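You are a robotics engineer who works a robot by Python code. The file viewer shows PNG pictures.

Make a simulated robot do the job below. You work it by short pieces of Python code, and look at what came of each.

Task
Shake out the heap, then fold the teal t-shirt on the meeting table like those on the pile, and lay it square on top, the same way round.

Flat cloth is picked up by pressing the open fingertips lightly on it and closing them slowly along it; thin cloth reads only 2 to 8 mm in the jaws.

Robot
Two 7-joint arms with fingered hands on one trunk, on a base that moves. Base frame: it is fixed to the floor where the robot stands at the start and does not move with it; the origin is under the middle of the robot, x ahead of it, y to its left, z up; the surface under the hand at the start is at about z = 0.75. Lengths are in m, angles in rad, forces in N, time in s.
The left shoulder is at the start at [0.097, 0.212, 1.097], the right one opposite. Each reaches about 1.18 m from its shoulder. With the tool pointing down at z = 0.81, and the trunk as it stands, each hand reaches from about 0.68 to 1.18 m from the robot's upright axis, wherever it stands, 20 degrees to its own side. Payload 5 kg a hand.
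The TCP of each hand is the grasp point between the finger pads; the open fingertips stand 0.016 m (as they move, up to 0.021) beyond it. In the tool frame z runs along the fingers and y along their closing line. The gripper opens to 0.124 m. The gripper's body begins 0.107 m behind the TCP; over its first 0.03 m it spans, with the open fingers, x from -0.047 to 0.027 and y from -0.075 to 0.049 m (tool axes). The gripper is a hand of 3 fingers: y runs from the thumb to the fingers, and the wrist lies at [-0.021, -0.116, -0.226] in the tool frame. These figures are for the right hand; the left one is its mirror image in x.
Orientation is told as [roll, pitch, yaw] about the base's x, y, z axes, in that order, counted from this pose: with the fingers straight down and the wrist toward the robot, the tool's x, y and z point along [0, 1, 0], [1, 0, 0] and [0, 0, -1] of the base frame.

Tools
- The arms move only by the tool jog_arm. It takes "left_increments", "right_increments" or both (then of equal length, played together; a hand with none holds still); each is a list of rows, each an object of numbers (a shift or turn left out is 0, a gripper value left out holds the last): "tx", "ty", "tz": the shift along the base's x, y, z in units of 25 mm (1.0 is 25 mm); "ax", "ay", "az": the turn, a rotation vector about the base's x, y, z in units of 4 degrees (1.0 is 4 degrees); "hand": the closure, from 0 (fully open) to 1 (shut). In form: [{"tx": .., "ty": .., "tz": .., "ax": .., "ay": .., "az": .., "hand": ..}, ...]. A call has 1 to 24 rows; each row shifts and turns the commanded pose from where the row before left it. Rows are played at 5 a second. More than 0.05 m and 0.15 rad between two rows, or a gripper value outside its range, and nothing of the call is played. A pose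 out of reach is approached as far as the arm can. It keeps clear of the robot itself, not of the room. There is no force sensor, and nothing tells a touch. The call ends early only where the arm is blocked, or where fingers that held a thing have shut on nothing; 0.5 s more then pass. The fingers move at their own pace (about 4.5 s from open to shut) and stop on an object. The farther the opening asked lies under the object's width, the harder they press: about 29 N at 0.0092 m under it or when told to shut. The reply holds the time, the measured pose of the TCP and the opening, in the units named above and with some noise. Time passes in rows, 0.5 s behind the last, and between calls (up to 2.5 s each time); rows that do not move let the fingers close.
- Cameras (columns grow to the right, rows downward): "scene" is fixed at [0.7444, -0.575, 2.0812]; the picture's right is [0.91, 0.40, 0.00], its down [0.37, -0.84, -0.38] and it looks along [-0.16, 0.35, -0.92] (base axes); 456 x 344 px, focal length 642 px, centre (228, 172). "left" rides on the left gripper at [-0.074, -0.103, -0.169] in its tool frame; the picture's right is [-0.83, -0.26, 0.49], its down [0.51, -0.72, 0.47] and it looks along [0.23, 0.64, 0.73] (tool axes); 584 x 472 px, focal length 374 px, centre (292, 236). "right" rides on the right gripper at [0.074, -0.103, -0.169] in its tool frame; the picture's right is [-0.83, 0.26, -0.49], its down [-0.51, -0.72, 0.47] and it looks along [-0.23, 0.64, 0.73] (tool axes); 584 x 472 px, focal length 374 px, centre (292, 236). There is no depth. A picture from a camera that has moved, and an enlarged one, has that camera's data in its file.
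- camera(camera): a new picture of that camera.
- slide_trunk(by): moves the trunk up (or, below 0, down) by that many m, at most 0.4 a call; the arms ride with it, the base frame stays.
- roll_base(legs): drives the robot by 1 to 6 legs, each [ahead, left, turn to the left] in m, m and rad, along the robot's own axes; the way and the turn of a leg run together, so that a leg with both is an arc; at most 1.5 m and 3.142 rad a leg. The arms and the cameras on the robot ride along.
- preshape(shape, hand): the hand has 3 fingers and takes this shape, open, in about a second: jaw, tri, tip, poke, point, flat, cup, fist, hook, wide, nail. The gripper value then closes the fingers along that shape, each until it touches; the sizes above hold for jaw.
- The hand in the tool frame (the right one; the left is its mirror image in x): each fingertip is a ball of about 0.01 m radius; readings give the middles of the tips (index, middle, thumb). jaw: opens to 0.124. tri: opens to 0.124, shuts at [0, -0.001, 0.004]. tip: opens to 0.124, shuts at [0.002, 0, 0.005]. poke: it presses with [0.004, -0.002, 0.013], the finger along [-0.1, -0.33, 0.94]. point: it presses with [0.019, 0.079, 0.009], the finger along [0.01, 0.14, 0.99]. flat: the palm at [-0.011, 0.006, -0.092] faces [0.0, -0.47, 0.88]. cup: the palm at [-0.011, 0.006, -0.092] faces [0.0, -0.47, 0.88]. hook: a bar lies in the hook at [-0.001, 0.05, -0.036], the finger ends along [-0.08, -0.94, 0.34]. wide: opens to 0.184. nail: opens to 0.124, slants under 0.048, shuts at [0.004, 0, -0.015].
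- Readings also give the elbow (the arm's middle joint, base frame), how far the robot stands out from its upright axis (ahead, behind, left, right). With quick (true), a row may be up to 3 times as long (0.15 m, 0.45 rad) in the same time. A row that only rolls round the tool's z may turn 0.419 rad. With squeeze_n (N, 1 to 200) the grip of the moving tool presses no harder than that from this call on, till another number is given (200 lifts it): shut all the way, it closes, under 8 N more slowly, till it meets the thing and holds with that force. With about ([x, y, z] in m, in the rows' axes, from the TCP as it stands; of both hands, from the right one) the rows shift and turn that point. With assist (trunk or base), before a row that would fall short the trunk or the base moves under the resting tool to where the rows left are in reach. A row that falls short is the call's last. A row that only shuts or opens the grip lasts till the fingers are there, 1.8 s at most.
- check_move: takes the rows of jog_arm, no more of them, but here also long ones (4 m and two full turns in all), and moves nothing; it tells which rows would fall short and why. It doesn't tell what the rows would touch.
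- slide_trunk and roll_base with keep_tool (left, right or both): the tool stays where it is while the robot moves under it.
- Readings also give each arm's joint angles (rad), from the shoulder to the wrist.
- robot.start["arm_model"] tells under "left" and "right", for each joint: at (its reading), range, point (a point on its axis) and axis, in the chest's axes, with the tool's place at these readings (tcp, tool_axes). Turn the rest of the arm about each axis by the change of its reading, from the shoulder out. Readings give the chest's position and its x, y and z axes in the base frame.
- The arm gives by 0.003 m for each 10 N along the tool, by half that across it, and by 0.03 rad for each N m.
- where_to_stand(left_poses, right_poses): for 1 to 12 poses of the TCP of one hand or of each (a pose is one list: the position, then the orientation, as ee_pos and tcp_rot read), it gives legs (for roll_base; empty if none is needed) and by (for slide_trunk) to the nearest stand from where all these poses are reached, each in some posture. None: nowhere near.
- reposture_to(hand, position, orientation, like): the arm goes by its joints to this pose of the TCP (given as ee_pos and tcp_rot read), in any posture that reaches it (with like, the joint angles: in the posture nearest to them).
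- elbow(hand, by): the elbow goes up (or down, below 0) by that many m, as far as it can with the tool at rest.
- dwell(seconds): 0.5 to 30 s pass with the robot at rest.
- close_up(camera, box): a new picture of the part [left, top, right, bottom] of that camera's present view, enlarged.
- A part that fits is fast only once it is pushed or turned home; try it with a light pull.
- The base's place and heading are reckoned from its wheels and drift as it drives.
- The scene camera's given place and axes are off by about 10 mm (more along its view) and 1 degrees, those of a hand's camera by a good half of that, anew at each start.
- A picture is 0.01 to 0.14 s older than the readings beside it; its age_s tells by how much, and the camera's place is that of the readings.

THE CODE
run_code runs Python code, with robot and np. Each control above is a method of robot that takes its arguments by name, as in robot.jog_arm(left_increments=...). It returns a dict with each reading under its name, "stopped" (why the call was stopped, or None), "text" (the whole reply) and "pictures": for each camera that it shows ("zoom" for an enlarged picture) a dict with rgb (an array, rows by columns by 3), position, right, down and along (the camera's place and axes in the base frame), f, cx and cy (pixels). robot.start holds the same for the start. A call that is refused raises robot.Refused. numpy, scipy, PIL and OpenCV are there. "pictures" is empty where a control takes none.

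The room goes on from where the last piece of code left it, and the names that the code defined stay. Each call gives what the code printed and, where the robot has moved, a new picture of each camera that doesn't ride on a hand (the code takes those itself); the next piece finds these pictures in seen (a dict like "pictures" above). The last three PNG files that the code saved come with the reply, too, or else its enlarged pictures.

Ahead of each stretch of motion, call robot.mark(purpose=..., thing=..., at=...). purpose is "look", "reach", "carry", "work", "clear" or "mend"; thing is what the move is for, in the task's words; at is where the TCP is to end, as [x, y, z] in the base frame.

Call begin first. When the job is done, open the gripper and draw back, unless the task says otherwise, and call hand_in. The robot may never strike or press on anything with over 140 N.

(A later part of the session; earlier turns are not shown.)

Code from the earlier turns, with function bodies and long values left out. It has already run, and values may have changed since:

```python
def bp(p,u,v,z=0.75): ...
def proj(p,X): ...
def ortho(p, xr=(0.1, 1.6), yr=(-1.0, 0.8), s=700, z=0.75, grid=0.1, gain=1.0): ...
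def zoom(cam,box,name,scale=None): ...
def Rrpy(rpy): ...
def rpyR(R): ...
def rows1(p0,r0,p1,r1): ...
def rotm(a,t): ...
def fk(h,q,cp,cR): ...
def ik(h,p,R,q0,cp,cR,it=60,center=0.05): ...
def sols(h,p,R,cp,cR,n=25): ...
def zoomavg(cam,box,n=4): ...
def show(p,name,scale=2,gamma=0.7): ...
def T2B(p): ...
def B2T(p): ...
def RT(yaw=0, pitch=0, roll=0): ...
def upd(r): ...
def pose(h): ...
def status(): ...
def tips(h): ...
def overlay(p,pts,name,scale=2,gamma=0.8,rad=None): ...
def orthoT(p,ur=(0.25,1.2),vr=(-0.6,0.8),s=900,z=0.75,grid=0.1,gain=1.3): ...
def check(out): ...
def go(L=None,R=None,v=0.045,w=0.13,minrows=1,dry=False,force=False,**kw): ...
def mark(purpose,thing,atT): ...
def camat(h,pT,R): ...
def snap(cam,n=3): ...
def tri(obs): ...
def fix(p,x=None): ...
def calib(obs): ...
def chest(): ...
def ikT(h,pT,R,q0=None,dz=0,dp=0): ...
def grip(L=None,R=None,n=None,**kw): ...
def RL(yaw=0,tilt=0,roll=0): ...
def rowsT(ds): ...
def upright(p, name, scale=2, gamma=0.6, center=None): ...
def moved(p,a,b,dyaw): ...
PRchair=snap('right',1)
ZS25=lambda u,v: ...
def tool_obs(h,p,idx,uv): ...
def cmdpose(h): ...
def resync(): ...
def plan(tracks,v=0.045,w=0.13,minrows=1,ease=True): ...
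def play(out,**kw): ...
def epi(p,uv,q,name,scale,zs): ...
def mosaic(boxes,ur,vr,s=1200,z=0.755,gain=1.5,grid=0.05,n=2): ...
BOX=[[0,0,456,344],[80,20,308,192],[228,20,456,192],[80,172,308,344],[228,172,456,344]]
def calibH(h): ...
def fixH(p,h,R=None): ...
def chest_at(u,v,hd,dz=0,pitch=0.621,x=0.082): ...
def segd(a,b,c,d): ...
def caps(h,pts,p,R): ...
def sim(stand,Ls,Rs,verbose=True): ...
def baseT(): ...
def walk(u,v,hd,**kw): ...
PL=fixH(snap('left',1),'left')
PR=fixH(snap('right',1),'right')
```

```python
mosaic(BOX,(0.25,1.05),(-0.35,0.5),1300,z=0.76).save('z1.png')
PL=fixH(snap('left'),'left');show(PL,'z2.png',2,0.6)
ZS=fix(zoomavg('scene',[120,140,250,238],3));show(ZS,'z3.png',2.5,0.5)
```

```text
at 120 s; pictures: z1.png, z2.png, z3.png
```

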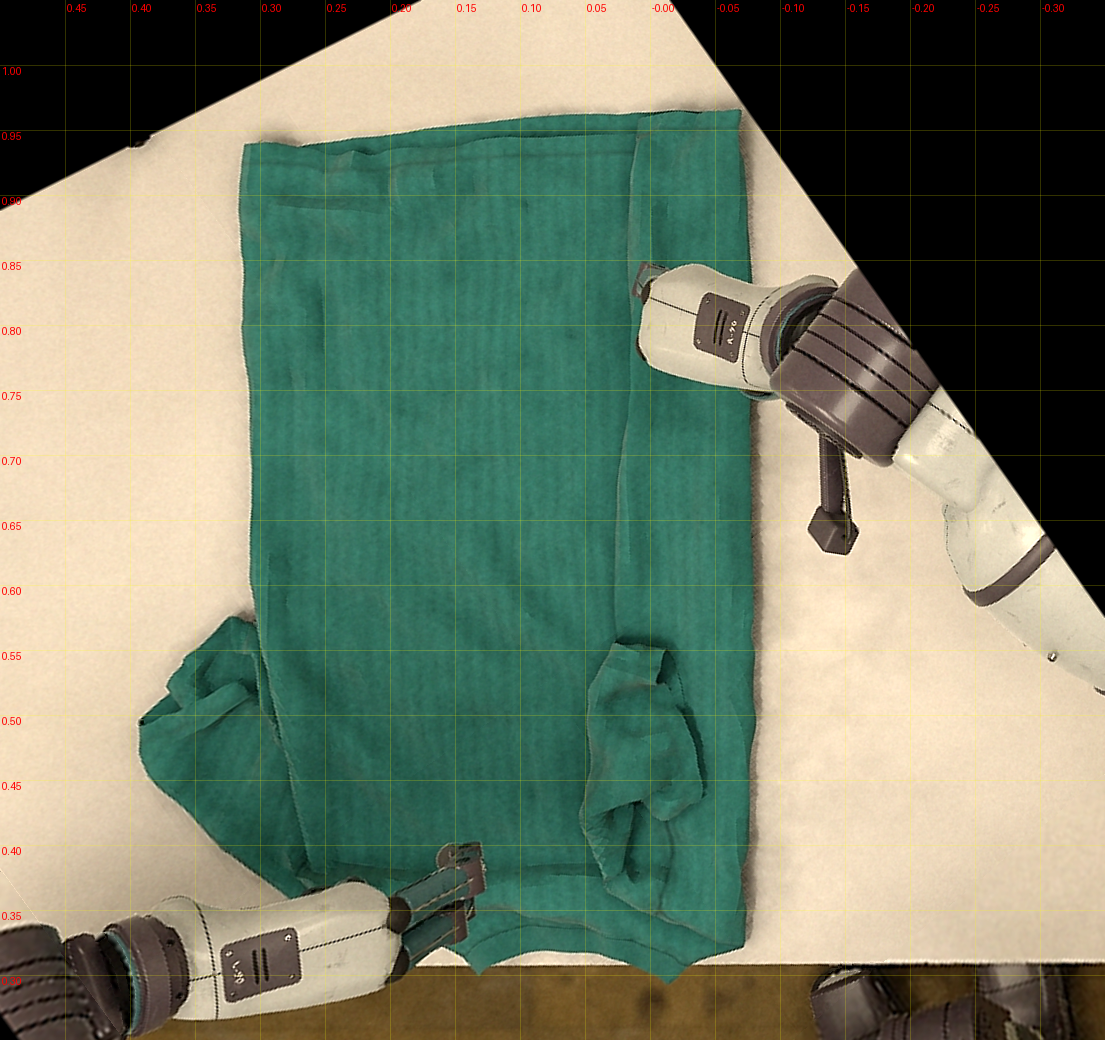

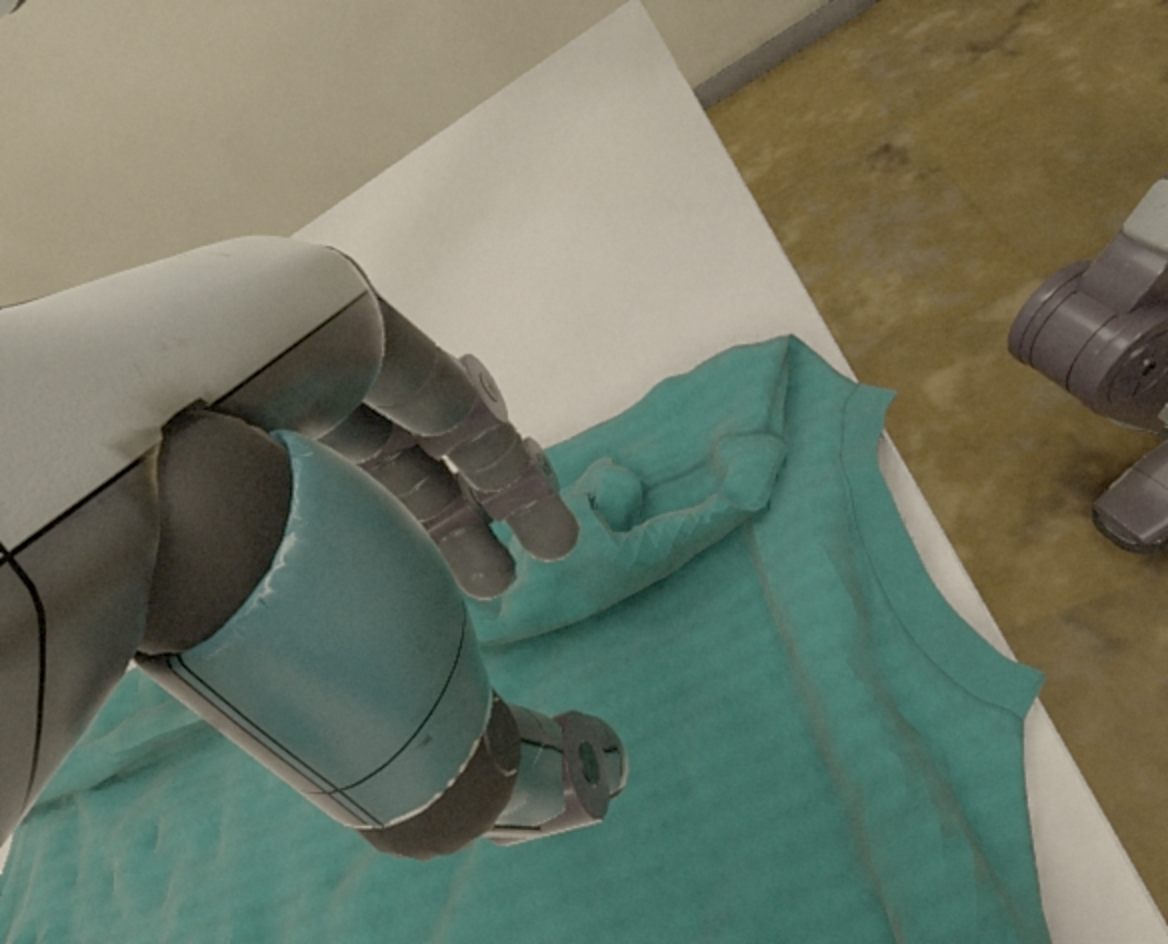

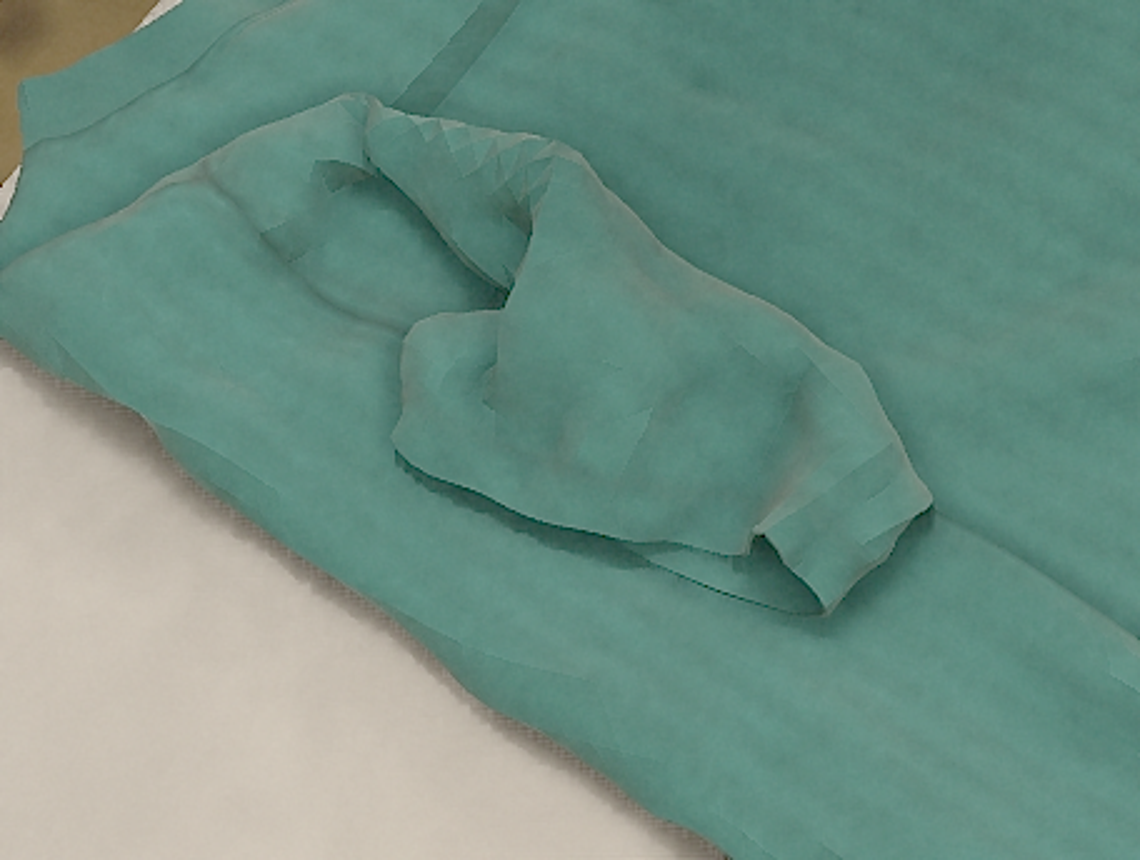

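```python
ps=fix(snap('scene',1));print('wheel',B2T(bp(ps,222,3,0.03)))
for nm,uv,zs in [('arm tip',(135,160),(0.62,0.7)),('seat front',(185,180),(0.45,0.5)),('seat near',(60,290),(0.42,0.5)),('arm back',(0,85),(0.62,0.7))]:
    print(nm,[B2T(bp(PRchair,uv[0]/1.5,uv[1]/1.5,z)).round(2) for z in zs])
show(PRchair,'z1.png',2,0.45);show(zoomavg('scene',[170,0,290,60],2),'z2.png',1.5,0.5)
Rs=[([0.47,0.385,0.767],RL(1.9)),([0.46,0.39,0.82],RL(1.85)),([0.45,0.2,0.93],RL(1.55)),([0.45,0.02,0.80],RL(1.2))]
Ls=[([0.915,0.30,0.767],RL(-1.3)),([0.92,0.31,0.80],RL(-1.3)),([0.92,0.2,0.86],RL(-1.35)),([0.92,0.11,0.78],RL(-1.4))]
for st in [(-0.07,0.25,-0.33),(-0.07,0.33,-0.33),(-0.07,0.4,-0.4),(-0.07,0.45,-0.45)]:
    print(st,sim(st,Ls,Rs,False))
sim((-0.07,0.38,-0.38),Ls,Rs)
```

```text
wheel [-0.101  0.955  0.03 ]
arm tip [array([0.18, 1.  , 0.62]), array([0.22, 0.82, 0.7 ])]
seat front [array([0.19, 1.41, 0.45]), array([0.21, 1.3 , 0.5 ])]
seat near [array([0.19, 0.81, 0.42]), array([0.22, 0.7 , 0.5 ])]
arm back [array([-0.05,  0.99,  0.62]), array([0.03, 0.82, 0.7 ])]
(-0.07, 0.25, -0.33) (np.float64(0.34), np.float64(0.072), np.float64(0.309))
(-0.07, 0.33, -0.33) (np.float64(0.4), np.float64(0.107), np.float64(0.309))
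(-0.07, 0.4, -0.4) (np.float64(0.46), np.float64(0.139), np.float64(0.309))
(-0.07, 0.45, -0.45) (np.float64(0.52), np.float64(0.161), np.float64(0.309))
 l err0.000 mg0.85 q4 1.11 elb[0.54 0.67 0.96] r err0.000 mg0.66 q4 1.86 elb[ 0.32 -0.1   0.93] clear 0.16 lamp 0.49
 l err0.000 mg0.79 q4 1.11 elb[0.54 0.67 0.97] r err0.000 mg0.60 q4 1.92 elb[ 0.32 -0.11  0.96] clear 0.13 lamp 0.50
 l err0.000 mg0.73 q4 0.98 elb[0.57 0.58 1.  ] r err0.000 mg0.45 q4 2.07 elb[ 0.21 -0.25  1.02] clear 0.23 lamp 0.39
 l err0.000 mg0.71 q4 0.74 elb[0.56 0.48 0.98] r err0.000 mg0.48 q4 2.03 elb[ 0.04 -0.3   0.97] clear 0.30 lamp 0.31
at 120 s; pictures: z1.png, z2.png
```

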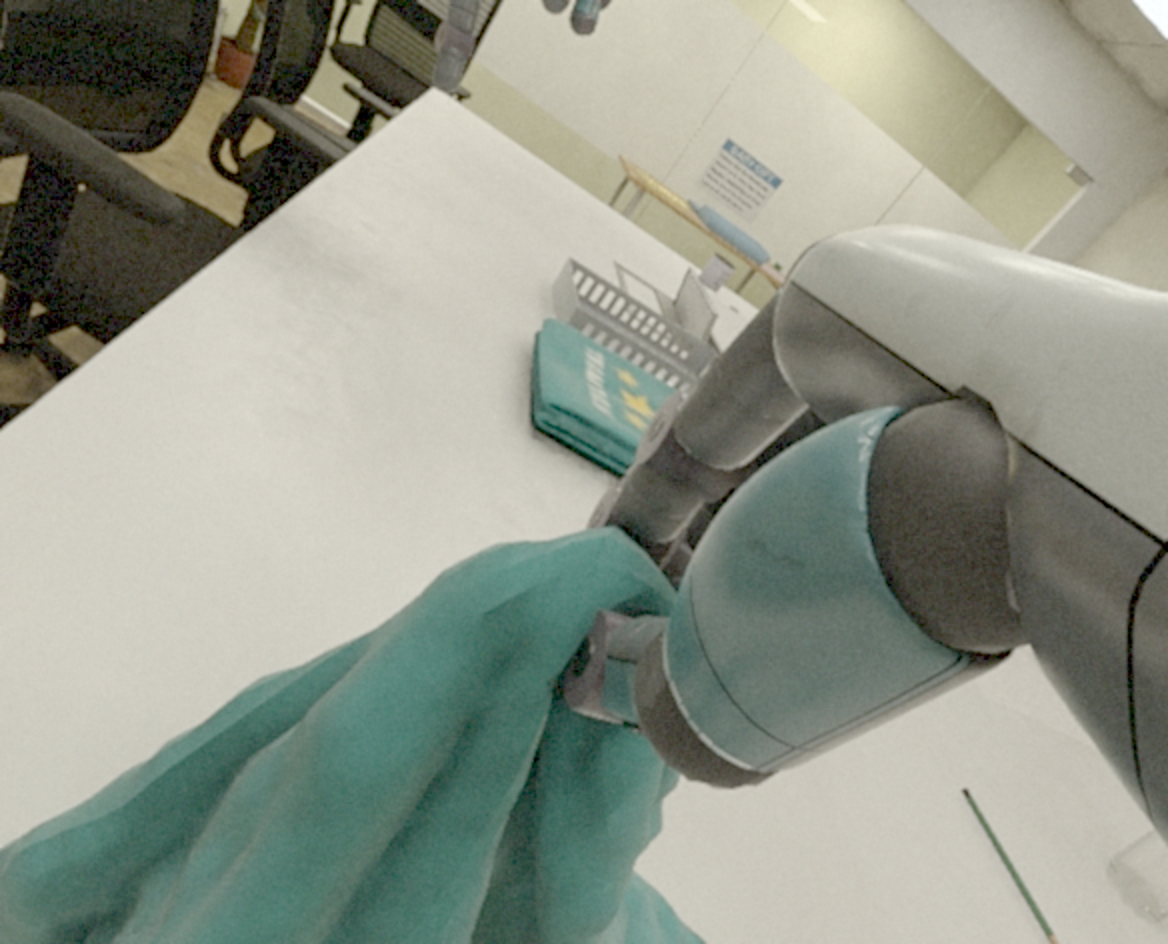

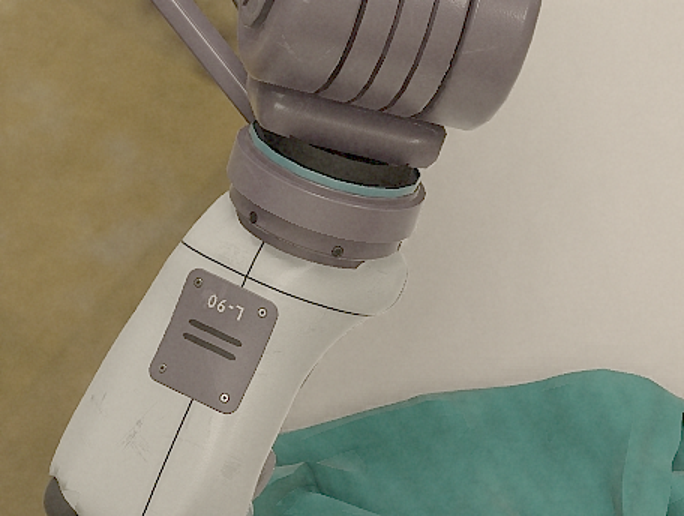

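```python
mark('reach','right sleeve of the teal t-shirt',[0.46,-0.10,0.87])
walk(-0.07,0.35,-0.35);status()
go(L=[([0.86,0.42,0.92],RL(-1.0),0.56)],R=[([0.46,-0.10,0.87],RL(1.4),0.66)]);status()
PL=fixH(snap('left'),'left');PR=fixH(snap('right'),'right');show(PL,'z1.png',2,0.6);show(PR,'z2.png',2,0.6)
orthoT(PR,(0.28,0.65),(-0.15,0.25),2400,z=0.76,grid=0.02,gain=1.4).save('z3.png')
```

```text
left T [0.463 0.234 0.909] rpyT [ 0.    0.   -2.14] open 0.0467 q [1.876, 0.901, -1.107, 2.176, 1.864, -1.302, -0.557] elb [0.51 0.74 1.01]
right T [ 0.603 -0.192  0.93 ] rpyT [0.01 0.   0.61] open 0.0485 q [2.0, 0.969, -1.169, 1.569, 1.717, -1.216, -0.417] elb [ 0.09 -0.33  1.05]
t 124.7 base T [-0.07   0.358] -0.355 chest [0.006 0.328 1.109] [0.6884, -0.4326, -0.5822] [-0.287, 0.277]
left T [0.86 0.42 0.92] rpyT [-0.  0. -1.] open 0.0525 q [1.925, 1.042, -1.079, 1.499, 1.567, -1.192, -0.246] elb [0.48 0.8  1.04]
right T [ 0.459 -0.1    0.87 ] rpyT [-0.   -0.    1.39] open 0.043 q [1.85, 1.068, -1.134, 1.836, 2.0, -1.396, -1.03] elb [ 0.04 -0.34  1.02]
t 127.5 base T [-0.07   0.358] -0.355 chest [0.006 0.327 1.109] [0.6886, -0.4325, -0.582] [-0.287, 0.277]
at 128 s; pictures: scene, z1.png, z2.png, z3.png
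```

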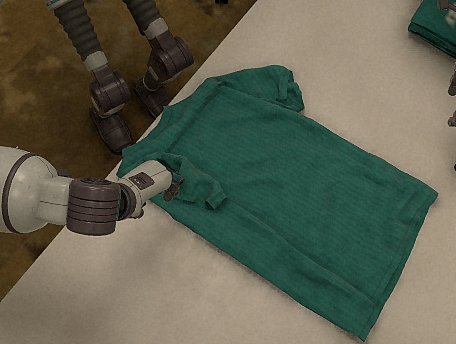

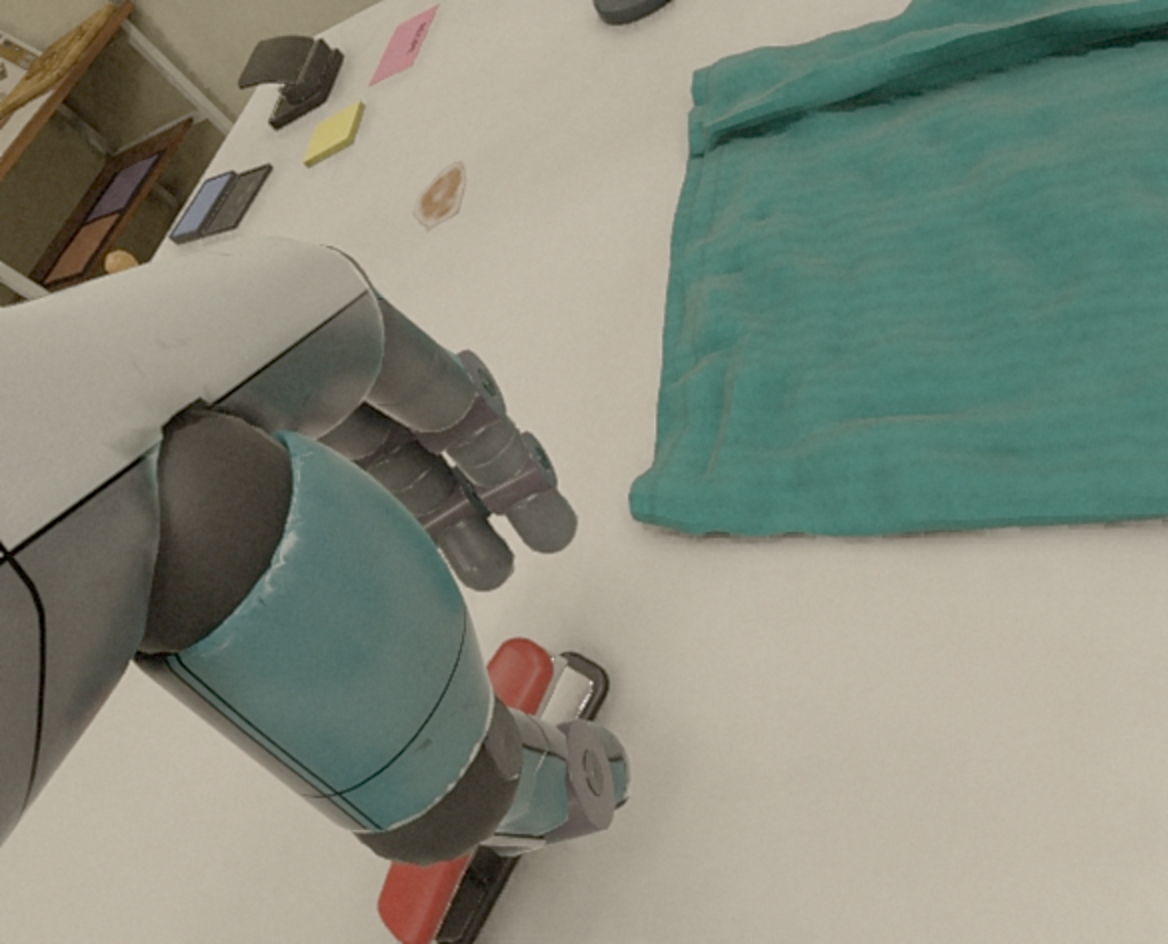

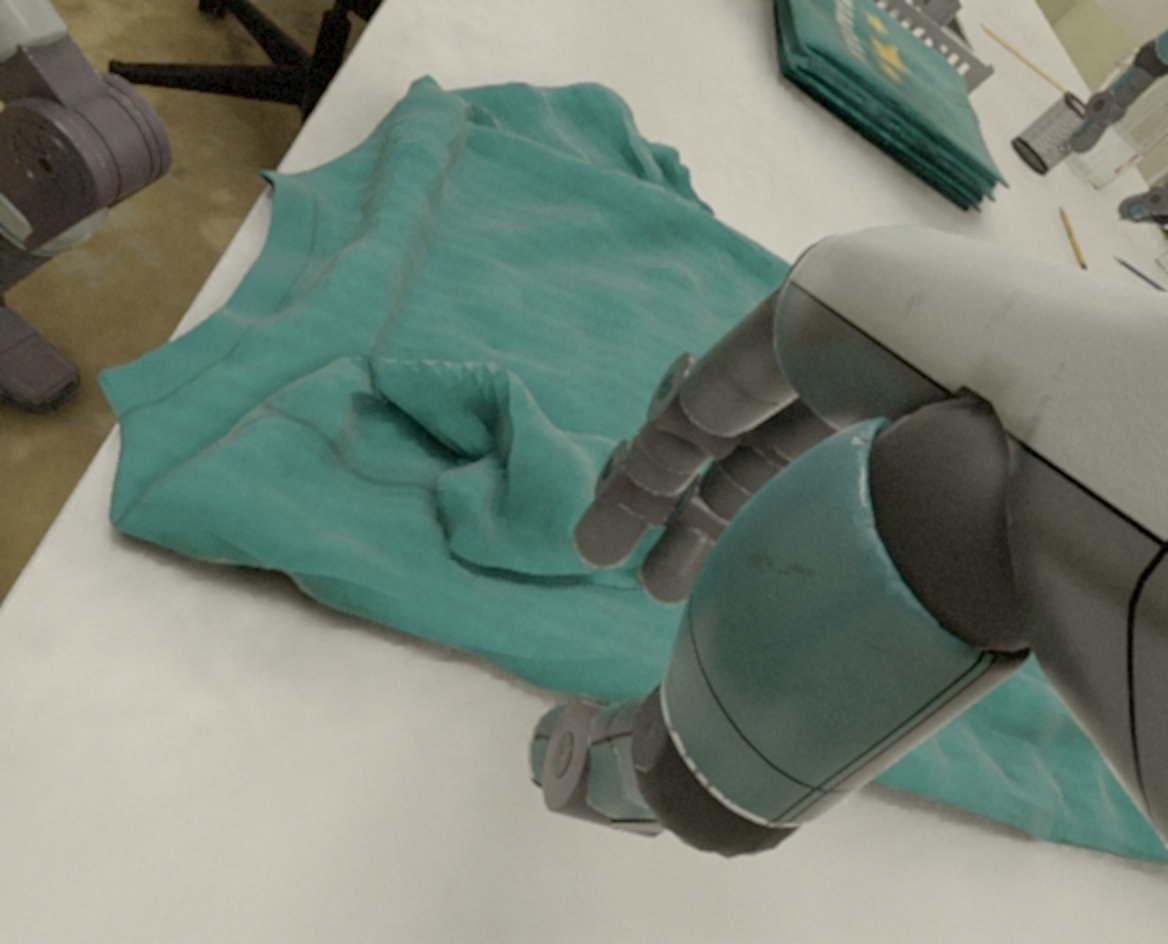

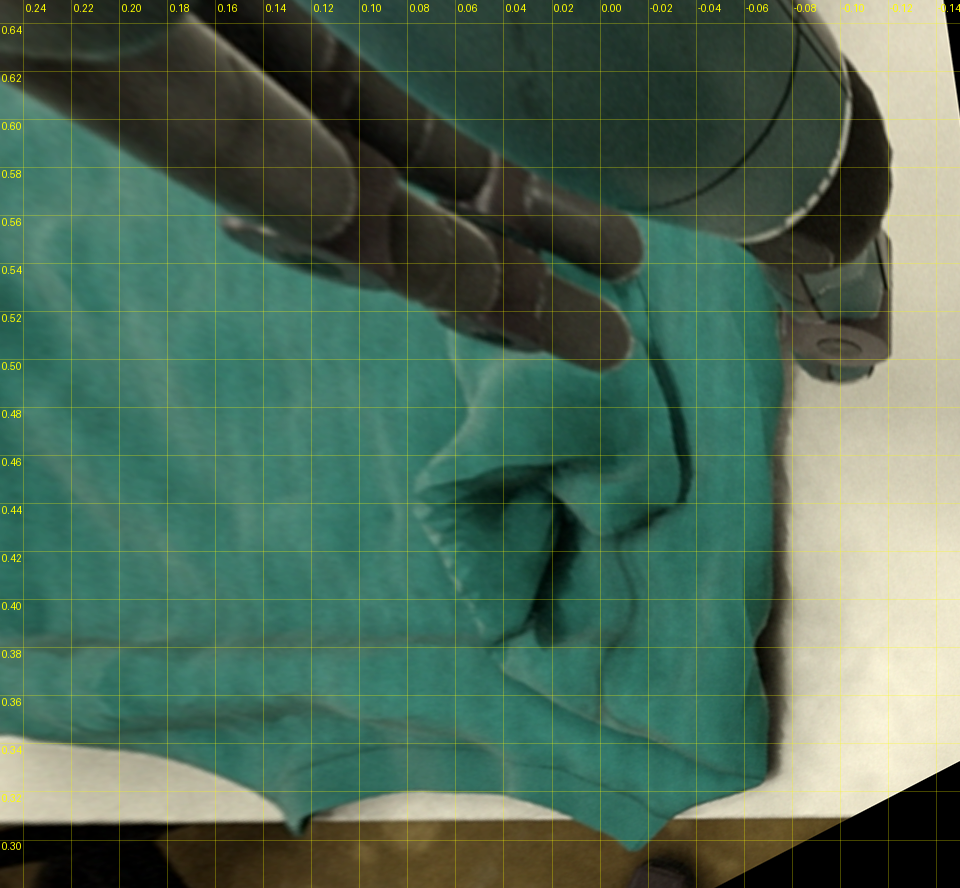

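```python
for nm,a,b in [('cuff corner',(397,452),(451,552)),('seam',(405,330),(437,488)),('ridge',(555,143),(497,365)),('sh seam',(208,163),(268,405)),('collar',(21,83),(101,373)),('notch',(503,308),(497,452)),('lump',(420,322),(440,476))]:
    print(nm,tri([(ZS,(a[0]/2.5,a[1]/2.5)),(PR,(b[0]/2,b[1]/2))]))
show(zoomavg('right',[190,200,350,330],3),'z1.png',2,0.55)
zz=zoomavg('scene',[135,160,211,217],2);overlay(fix(zz),tips('right'),'z2.png',2,0.7)
```

```text
cuff corner (array([ 0.438, -0.041,  0.77 ]), [0.0025, 0.0025])
seam (array([ 0.423, -0.018,  0.778]), [0.0002, 0.0002])
ridge (array([0.429, 0.039, 0.799]), [0.0004, 0.0004])
sh seam (array([ 0.352, -0.008,  0.774]), [0.0001, 0.0001])
collar (array([ 0.296, -0.016,  0.764]), [0.0008, 0.0008])
notch (array([ 0.442, -0.   ,  0.79 ]), [0.0026, 0.0026])
lump (array([ 0.424, -0.012,  0.777]), [0.0015, 0.0015])
at 128 s; pictures: z1.png, z2.png
```

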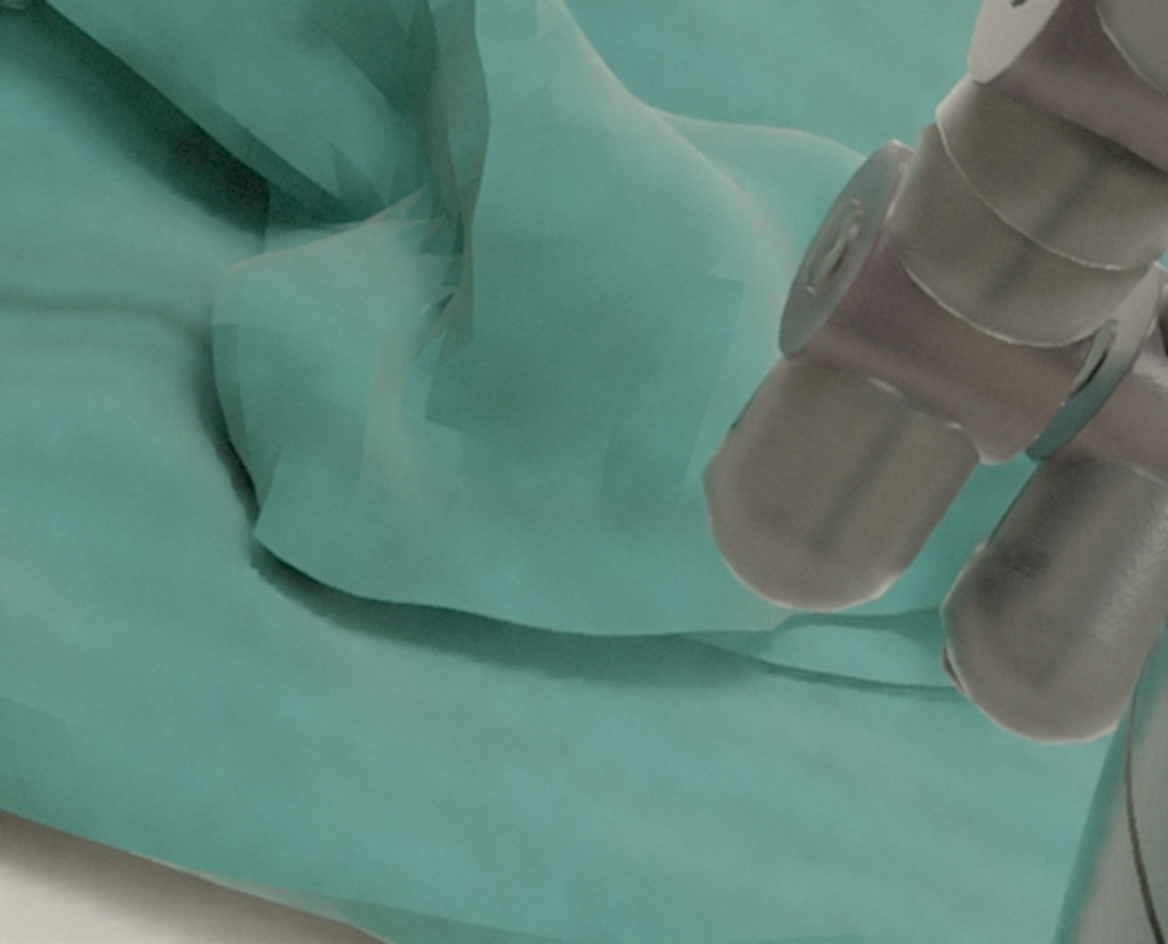

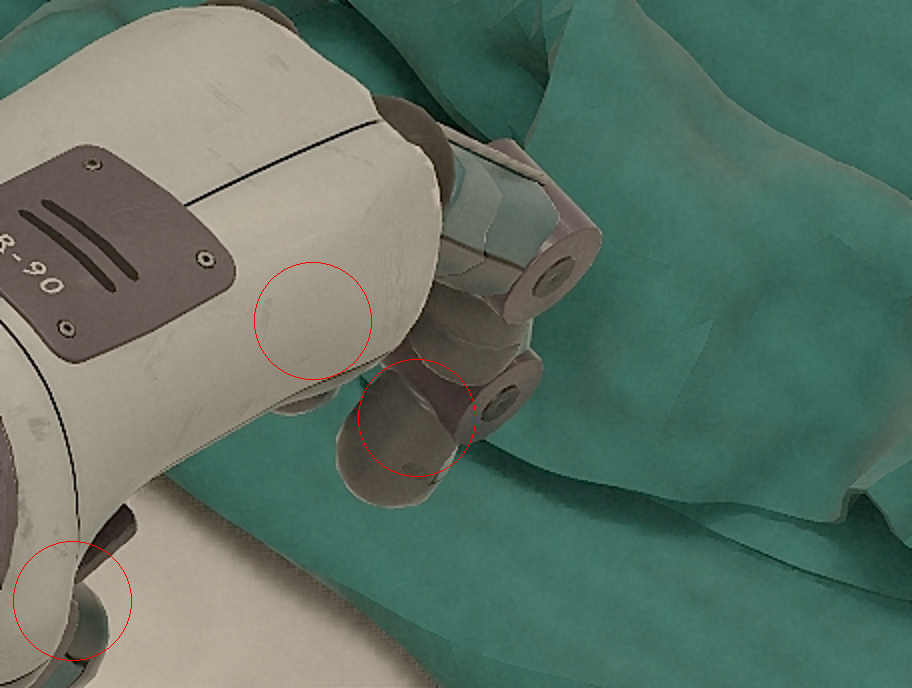

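```python
mark('reach','right sleeve of the teal t-shirt',[0.458,-0.022,0.784])
go(R=[([0.458,-0.035,0.83],RL(1.6),0.7),([0.458,-0.022,0.805],RL(1.65),0.7),([0.458,-0.022,0.784],RL(1.65),0.7)],v=0.025);status()
show(zoomavg('right',[144,220,364,420],2),'z1.png',1.8,0.55)
show(zoomavg('scene',[135,140,251,227],2),'z2.png',2,0.55)
```

```text
left T [0.86  0.419 0.921] rpyT [ 0.  0. -1.] open 0.0525 q [1.925, 1.042, -1.079, 1.501, 1.567, -1.192, -0.246] elb [0.48 0.8  1.04]
right T [ 0.457 -0.022  0.783] rpyT [0.   0.   1.64] open 0.0385 q [1.761, 0.942, -1.201, 1.866, 1.922, -1.388, -1.164] elb [ 0.09 -0.32  0.98]
t 129.2 base T [-0.07   0.358] -0.355 chest [0.006 0.328 1.109] [0.6885, -0.4326, -0.5821] [-0.287, 0.277]
at 129 s; pictures: scene, z1.png, z2.png
```

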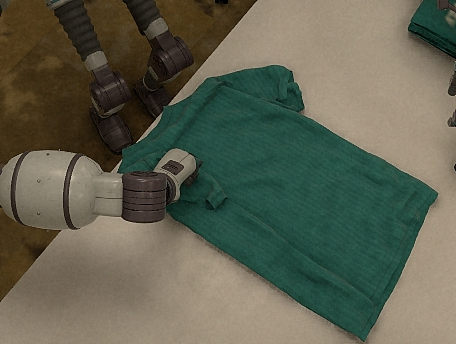

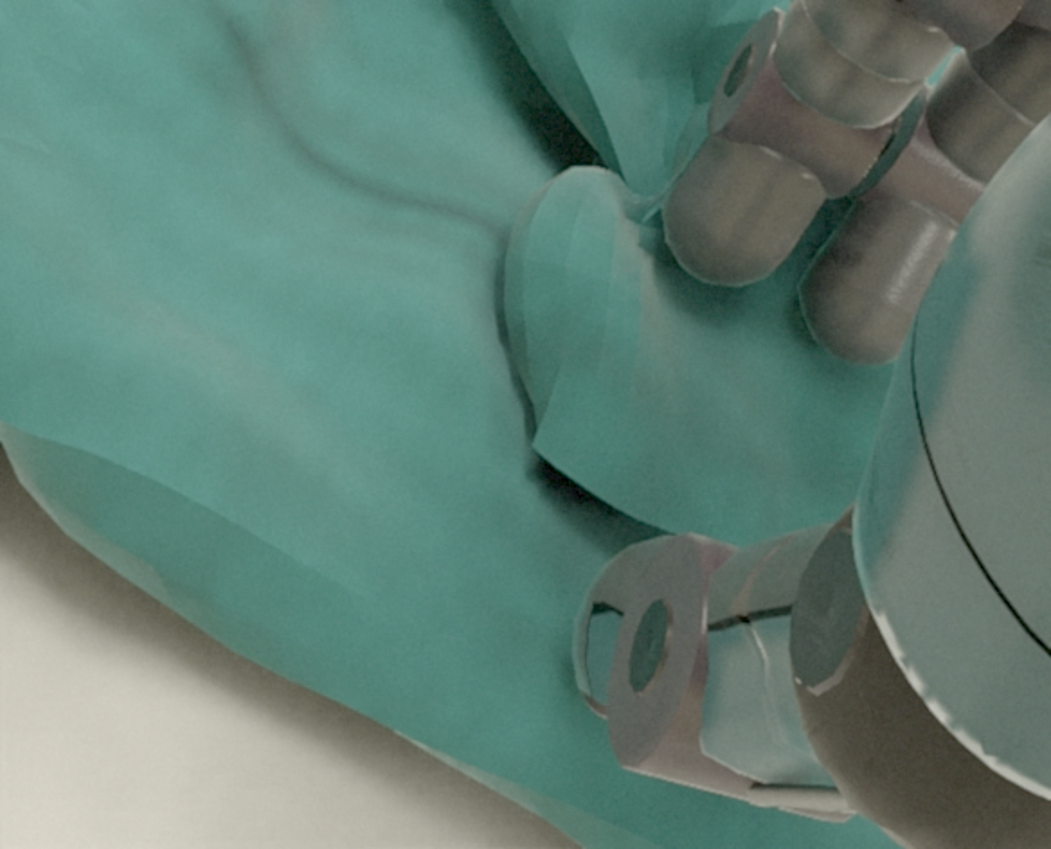

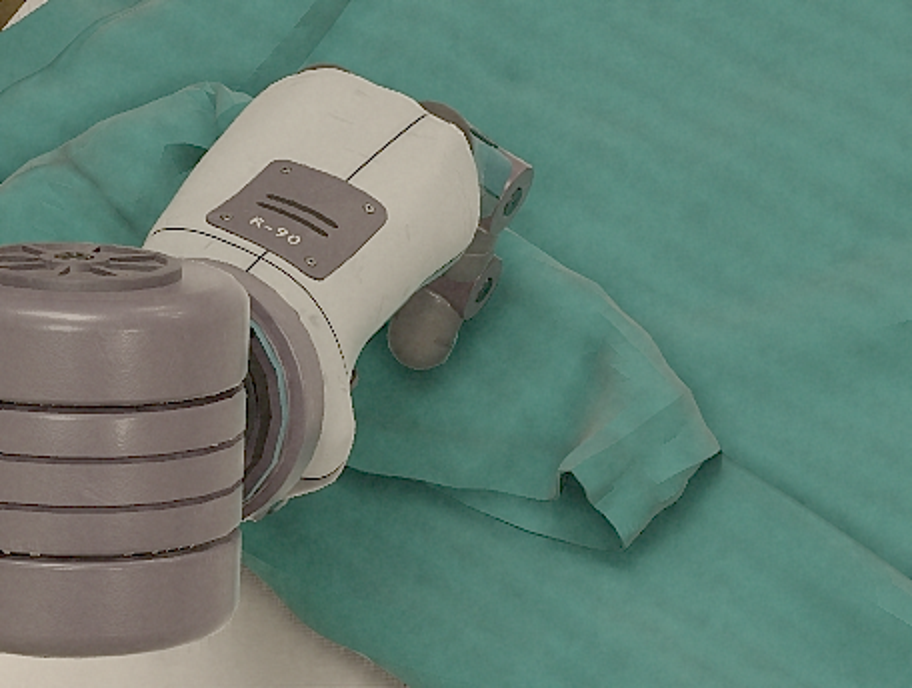

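```python
mark('work','teal t-shirt: lay the right sleeve flat',[0.455,-0.005,0.82])
go(R=[([0.458,-0.023,0.782],None,0.74)])
grip(R=1.0,n=1)
go(R=[([0.458,-0.023,0.783],None,1.0)],minrows=2)
go(R=[([0.457,-0.018,0.805],RL(1.63)),([0.455,-0.003,0.825],RL(1.6))],v=0.015);status()
show(snap('right',2),'z1.png',1.8,0.55)
show(zoomavg('scene',[115,120,271,237],2),'z2.png',2,0.55)
```

```text
left T [0.86  0.419 0.92 ] rpyT [ 0.  0. -1.] open 0.0525 q [1.927, 1.042, -1.079, 1.501, 1.567, -1.194, -0.246] elb [0.48 0.8  1.04]
right T [ 0.454 -0.004  0.825] rpyT [0.  0.  1.6] open 0.0 q [1.812, 0.946, -1.185, 1.923, 1.943, -1.379, -1.052] elb [ 0.09 -0.32  1.  ]
t 134.5 base T [-0.07   0.358] -0.355 chest [0.006 0.327 1.108] [0.6883, -0.4323, -0.5826] [-0.287, 0.277]
at 136 s; pictures: scene, z1.png, z2.png
```

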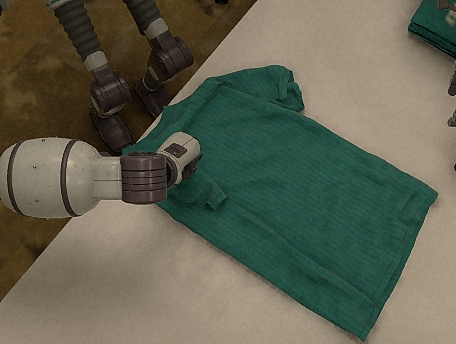

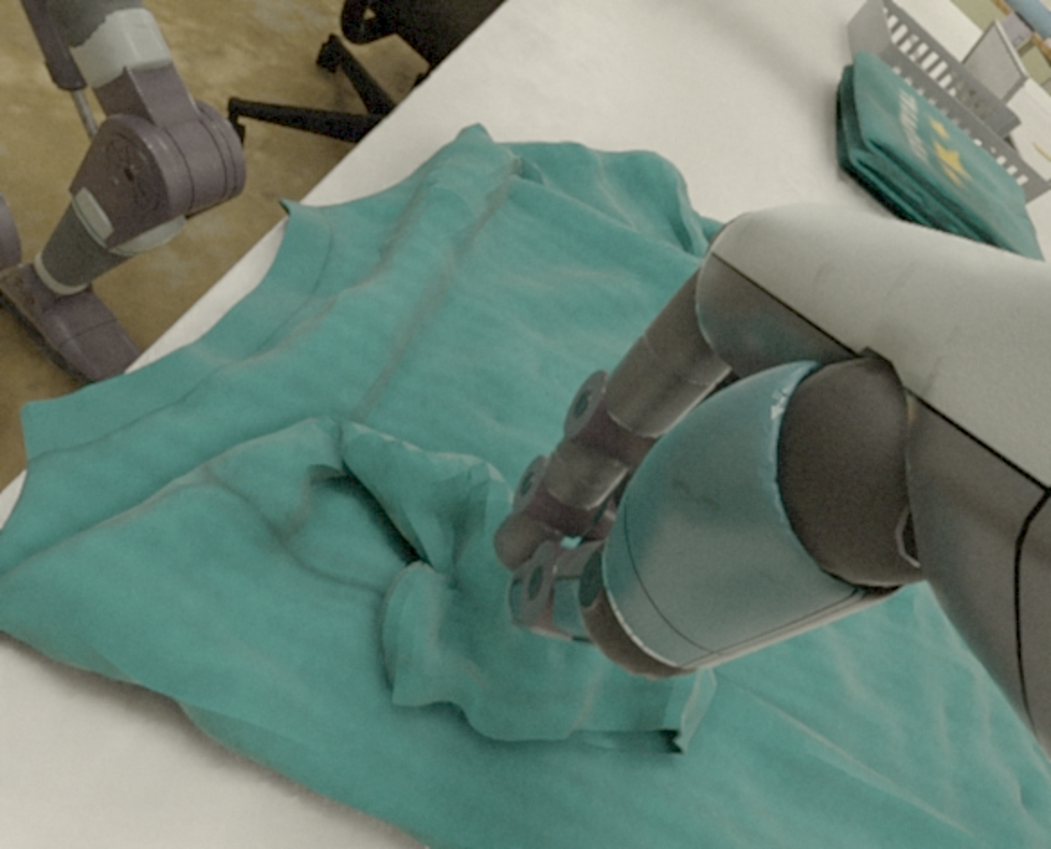

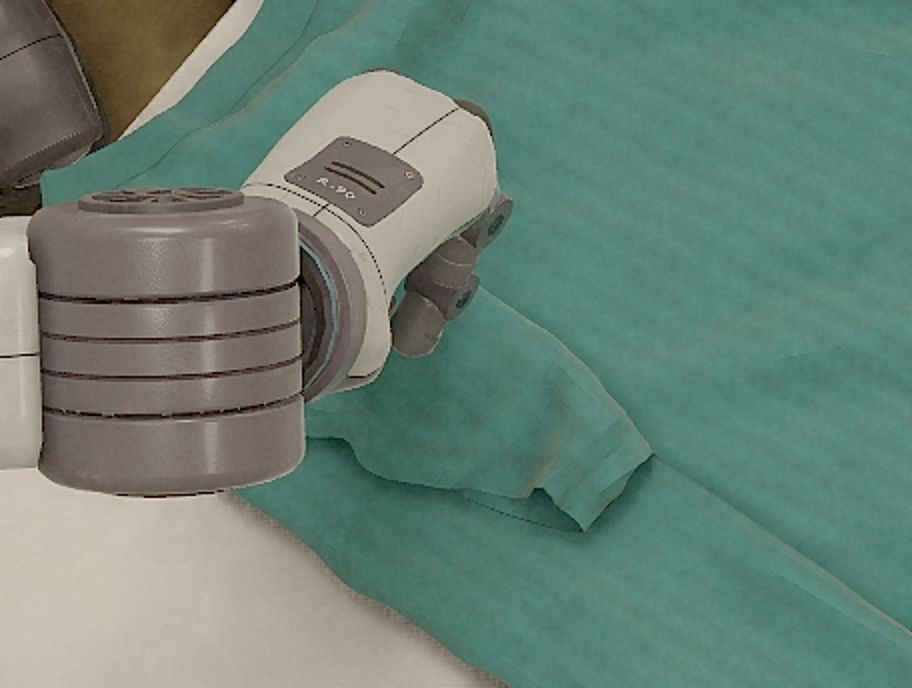

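```python
mark('mend','right sleeve of the teal t-shirt',[0.463,-0.002,0.774])
grip(R=0.68,n=1)
go(R=[([0.463,-0.002,0.80],RL(1.65)),([0.463,-0.002,0.774],RL(1.65))],v=0.02);status()
show(zoomavg('right',[124,200,384,420],2),'z1.png',1.6,0.55)
grip(R=1.0,n=2);status()
show(zoomavg('right',[124,200,384,420],2),'z2.png',1.6,0.55)
```

```text
left T [0.86  0.419 0.92 ] rpyT [ 0.  0. -1.] open 0.0525 q [1.925, 1.042, -1.079, 1.501, 1.567, -1.192, -0.246] elb [0.48 0.8  1.04]
right T [ 0.462 -0.003  0.774] rpyT [ 0.   -0.    1.65] open 0.0382 q [1.761, 0.916, -1.222, 1.873, 1.908, -1.358, -1.145] elb [ 0.1  -0.32  0.98]
t 137.8 base T [-0.07   0.358] -0.355 chest [0.006 0.328 1.109] [0.6883, -0.4325, -0.5824] [-0.287, 0.277]
left T [0.86 0.42 0.92] rpyT [ 0.  0. -1.] open 0.0525 q [1.925, 1.042, -1.079, 1.501, 1.567, -1.192, -0.246] elb [0.48 0.8  1.04]
right T [ 0.462 -0.003  0.774] rpyT [0.   0.   1.65] open 0.013 q [1.761, 0.916, -1.222, 1.874, 1.906, -1.358, -1.145] elb [ 0.1  -0.32  0.98]
t 139.4 base T [-0.07   0.358] -0.355 chest [0.006 0.328 1.109] [0.6884, -0.4325, -0.5823] [-0.287, 0.277]
at 140 s; pictures: scene, z1.png, z2.png
```

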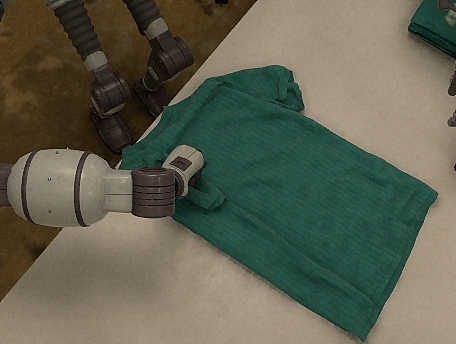

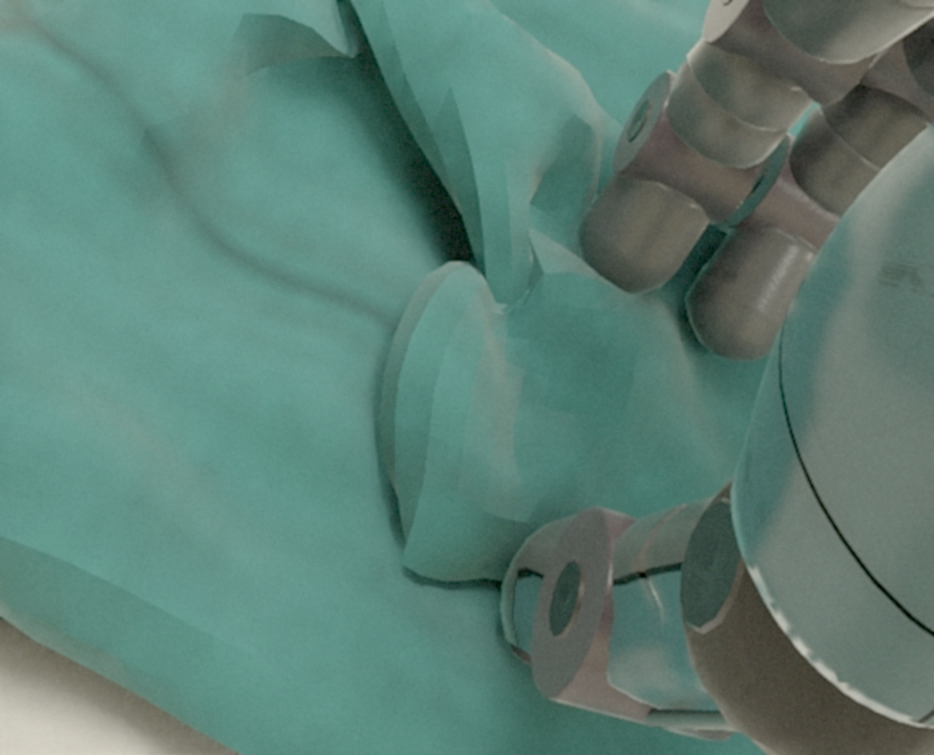

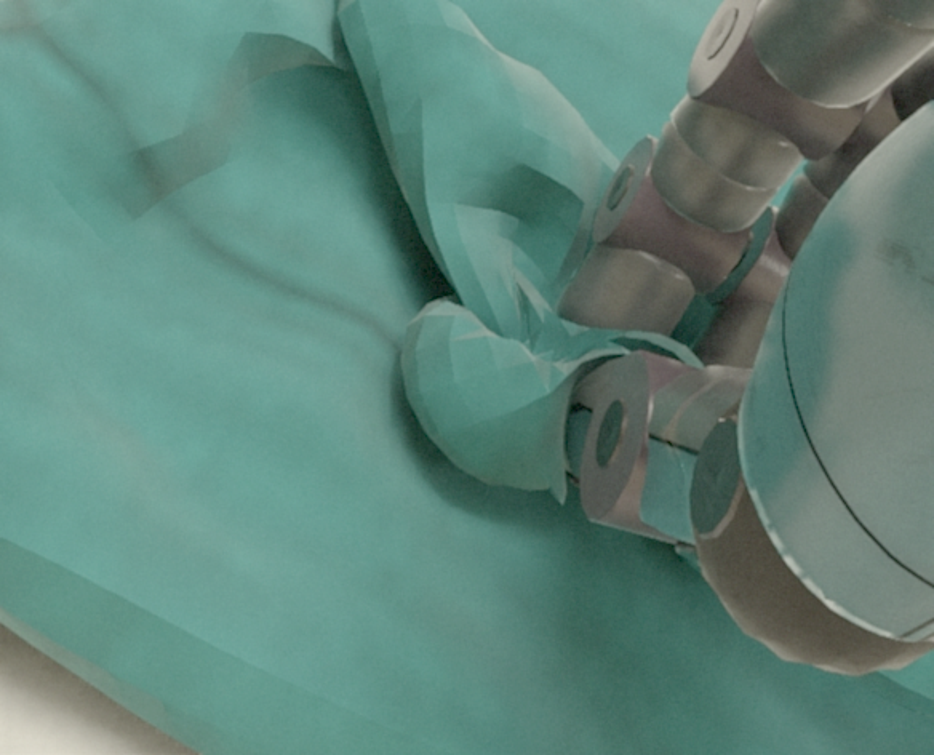

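```python
mark('work','teal t-shirt: lay the right sleeve flat',[0.458,0.03,0.825])
play({'right':[dict(hand=1.0,tz=0.01)]*3})
go(R=[([0.461,0.005,0.80],RL(1.63)),([0.458,0.03,0.825],RL(1.6))],v=0.018);status()
show(snap('right',2),'z1.png',1.8,0.55)
show(zoomavg('scene',[115,110,285,237],2),'z2.png',2,0.55)
```

```text
left T [0.86  0.419 0.92 ] rpyT [ 0.  0. -1.] open 0.0525 q [1.927, 1.042, -1.077, 1.501, 1.567, -1.194, -0.246] elb [0.48 0.8  1.04]
right T [0.458 0.029 0.825] rpyT [-0.   0.   1.6] open 0.0032 q [1.827, 0.906, -1.208, 1.951, 1.916, -1.347, -0.988] elb [ 0.11 -0.32  0.99]
t 142.0 base T [-0.07   0.358] -0.355 chest [0.006 0.327 1.108] [0.688, -0.4322, -0.583] [-0.287, 0.277]
at 142 s; pictures: scene, z1.png, z2.png
```

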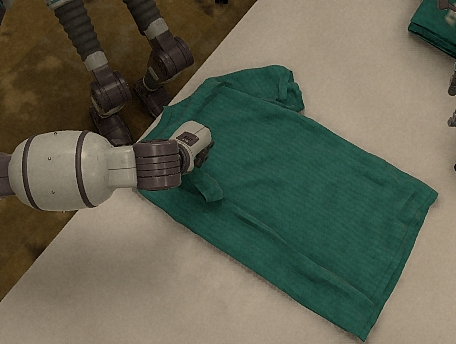

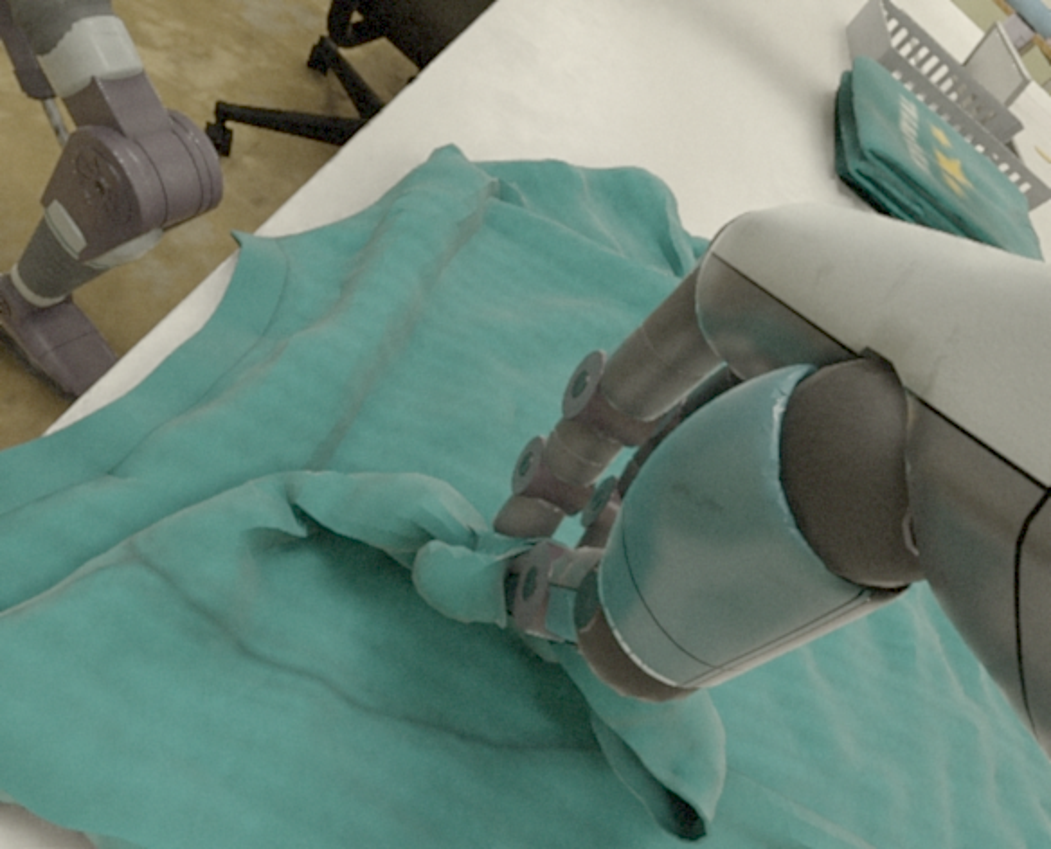

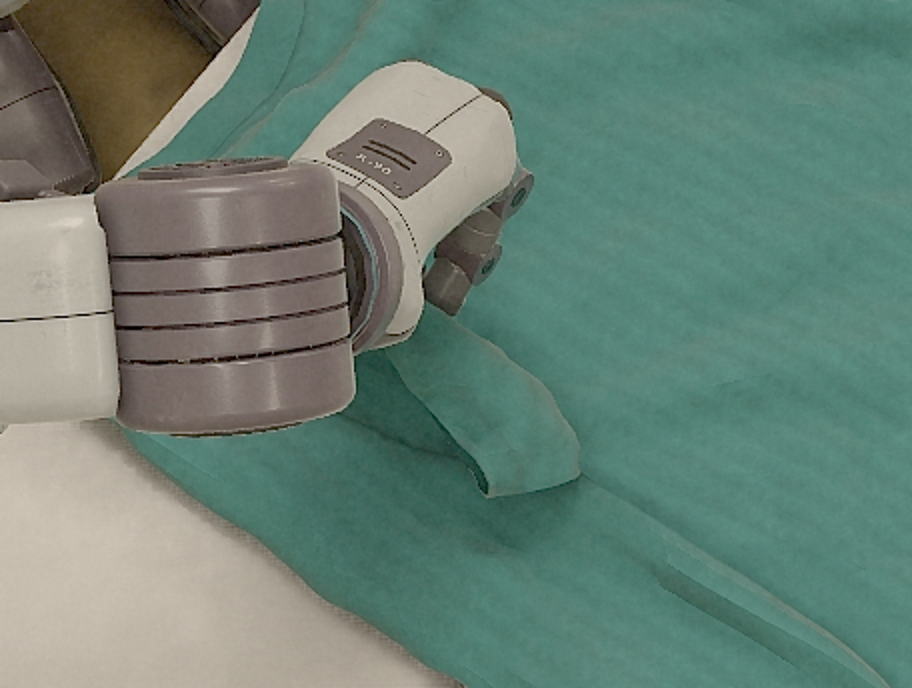

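```python
mark('work','teal t-shirt: lay the right sleeve flat',[0.465,0.118,0.787])
go(R=[([0.459,0.06,0.842],RL(1.65)),([0.462,0.10,0.82],RL(1.8)),([0.465,0.118,0.787],RL(1.9))],v=0.022);status()
show(snap('right',2),'z1.png',1.8,0.55)
show(zoomavg('scene',[115,90,305,237],2),'z2.png',2,0.55)
```

```text
left T [0.86  0.419 0.921] rpyT [ 0.  0. -1.] open 0.0525 q [1.925, 1.042, -1.079, 1.501, 1.567, -1.192, -0.246] elb [0.48 0.8  1.04]
right T [0.464 0.117 0.787] rpyT [0.  0.  1.9] open 0.0032 q [1.801, 0.709, -1.264, 1.909, 1.887, -1.419, -1.117] elb [ 0.19 -0.27  0.96]
t 143.9 base T [-0.07   0.358] -0.355 chest [0.006 0.327 1.109] [0.6885, -0.4325, -0.5821] [-0.287, 0.277]
at 144 s; pictures: scene, z1.png, z2.png
```

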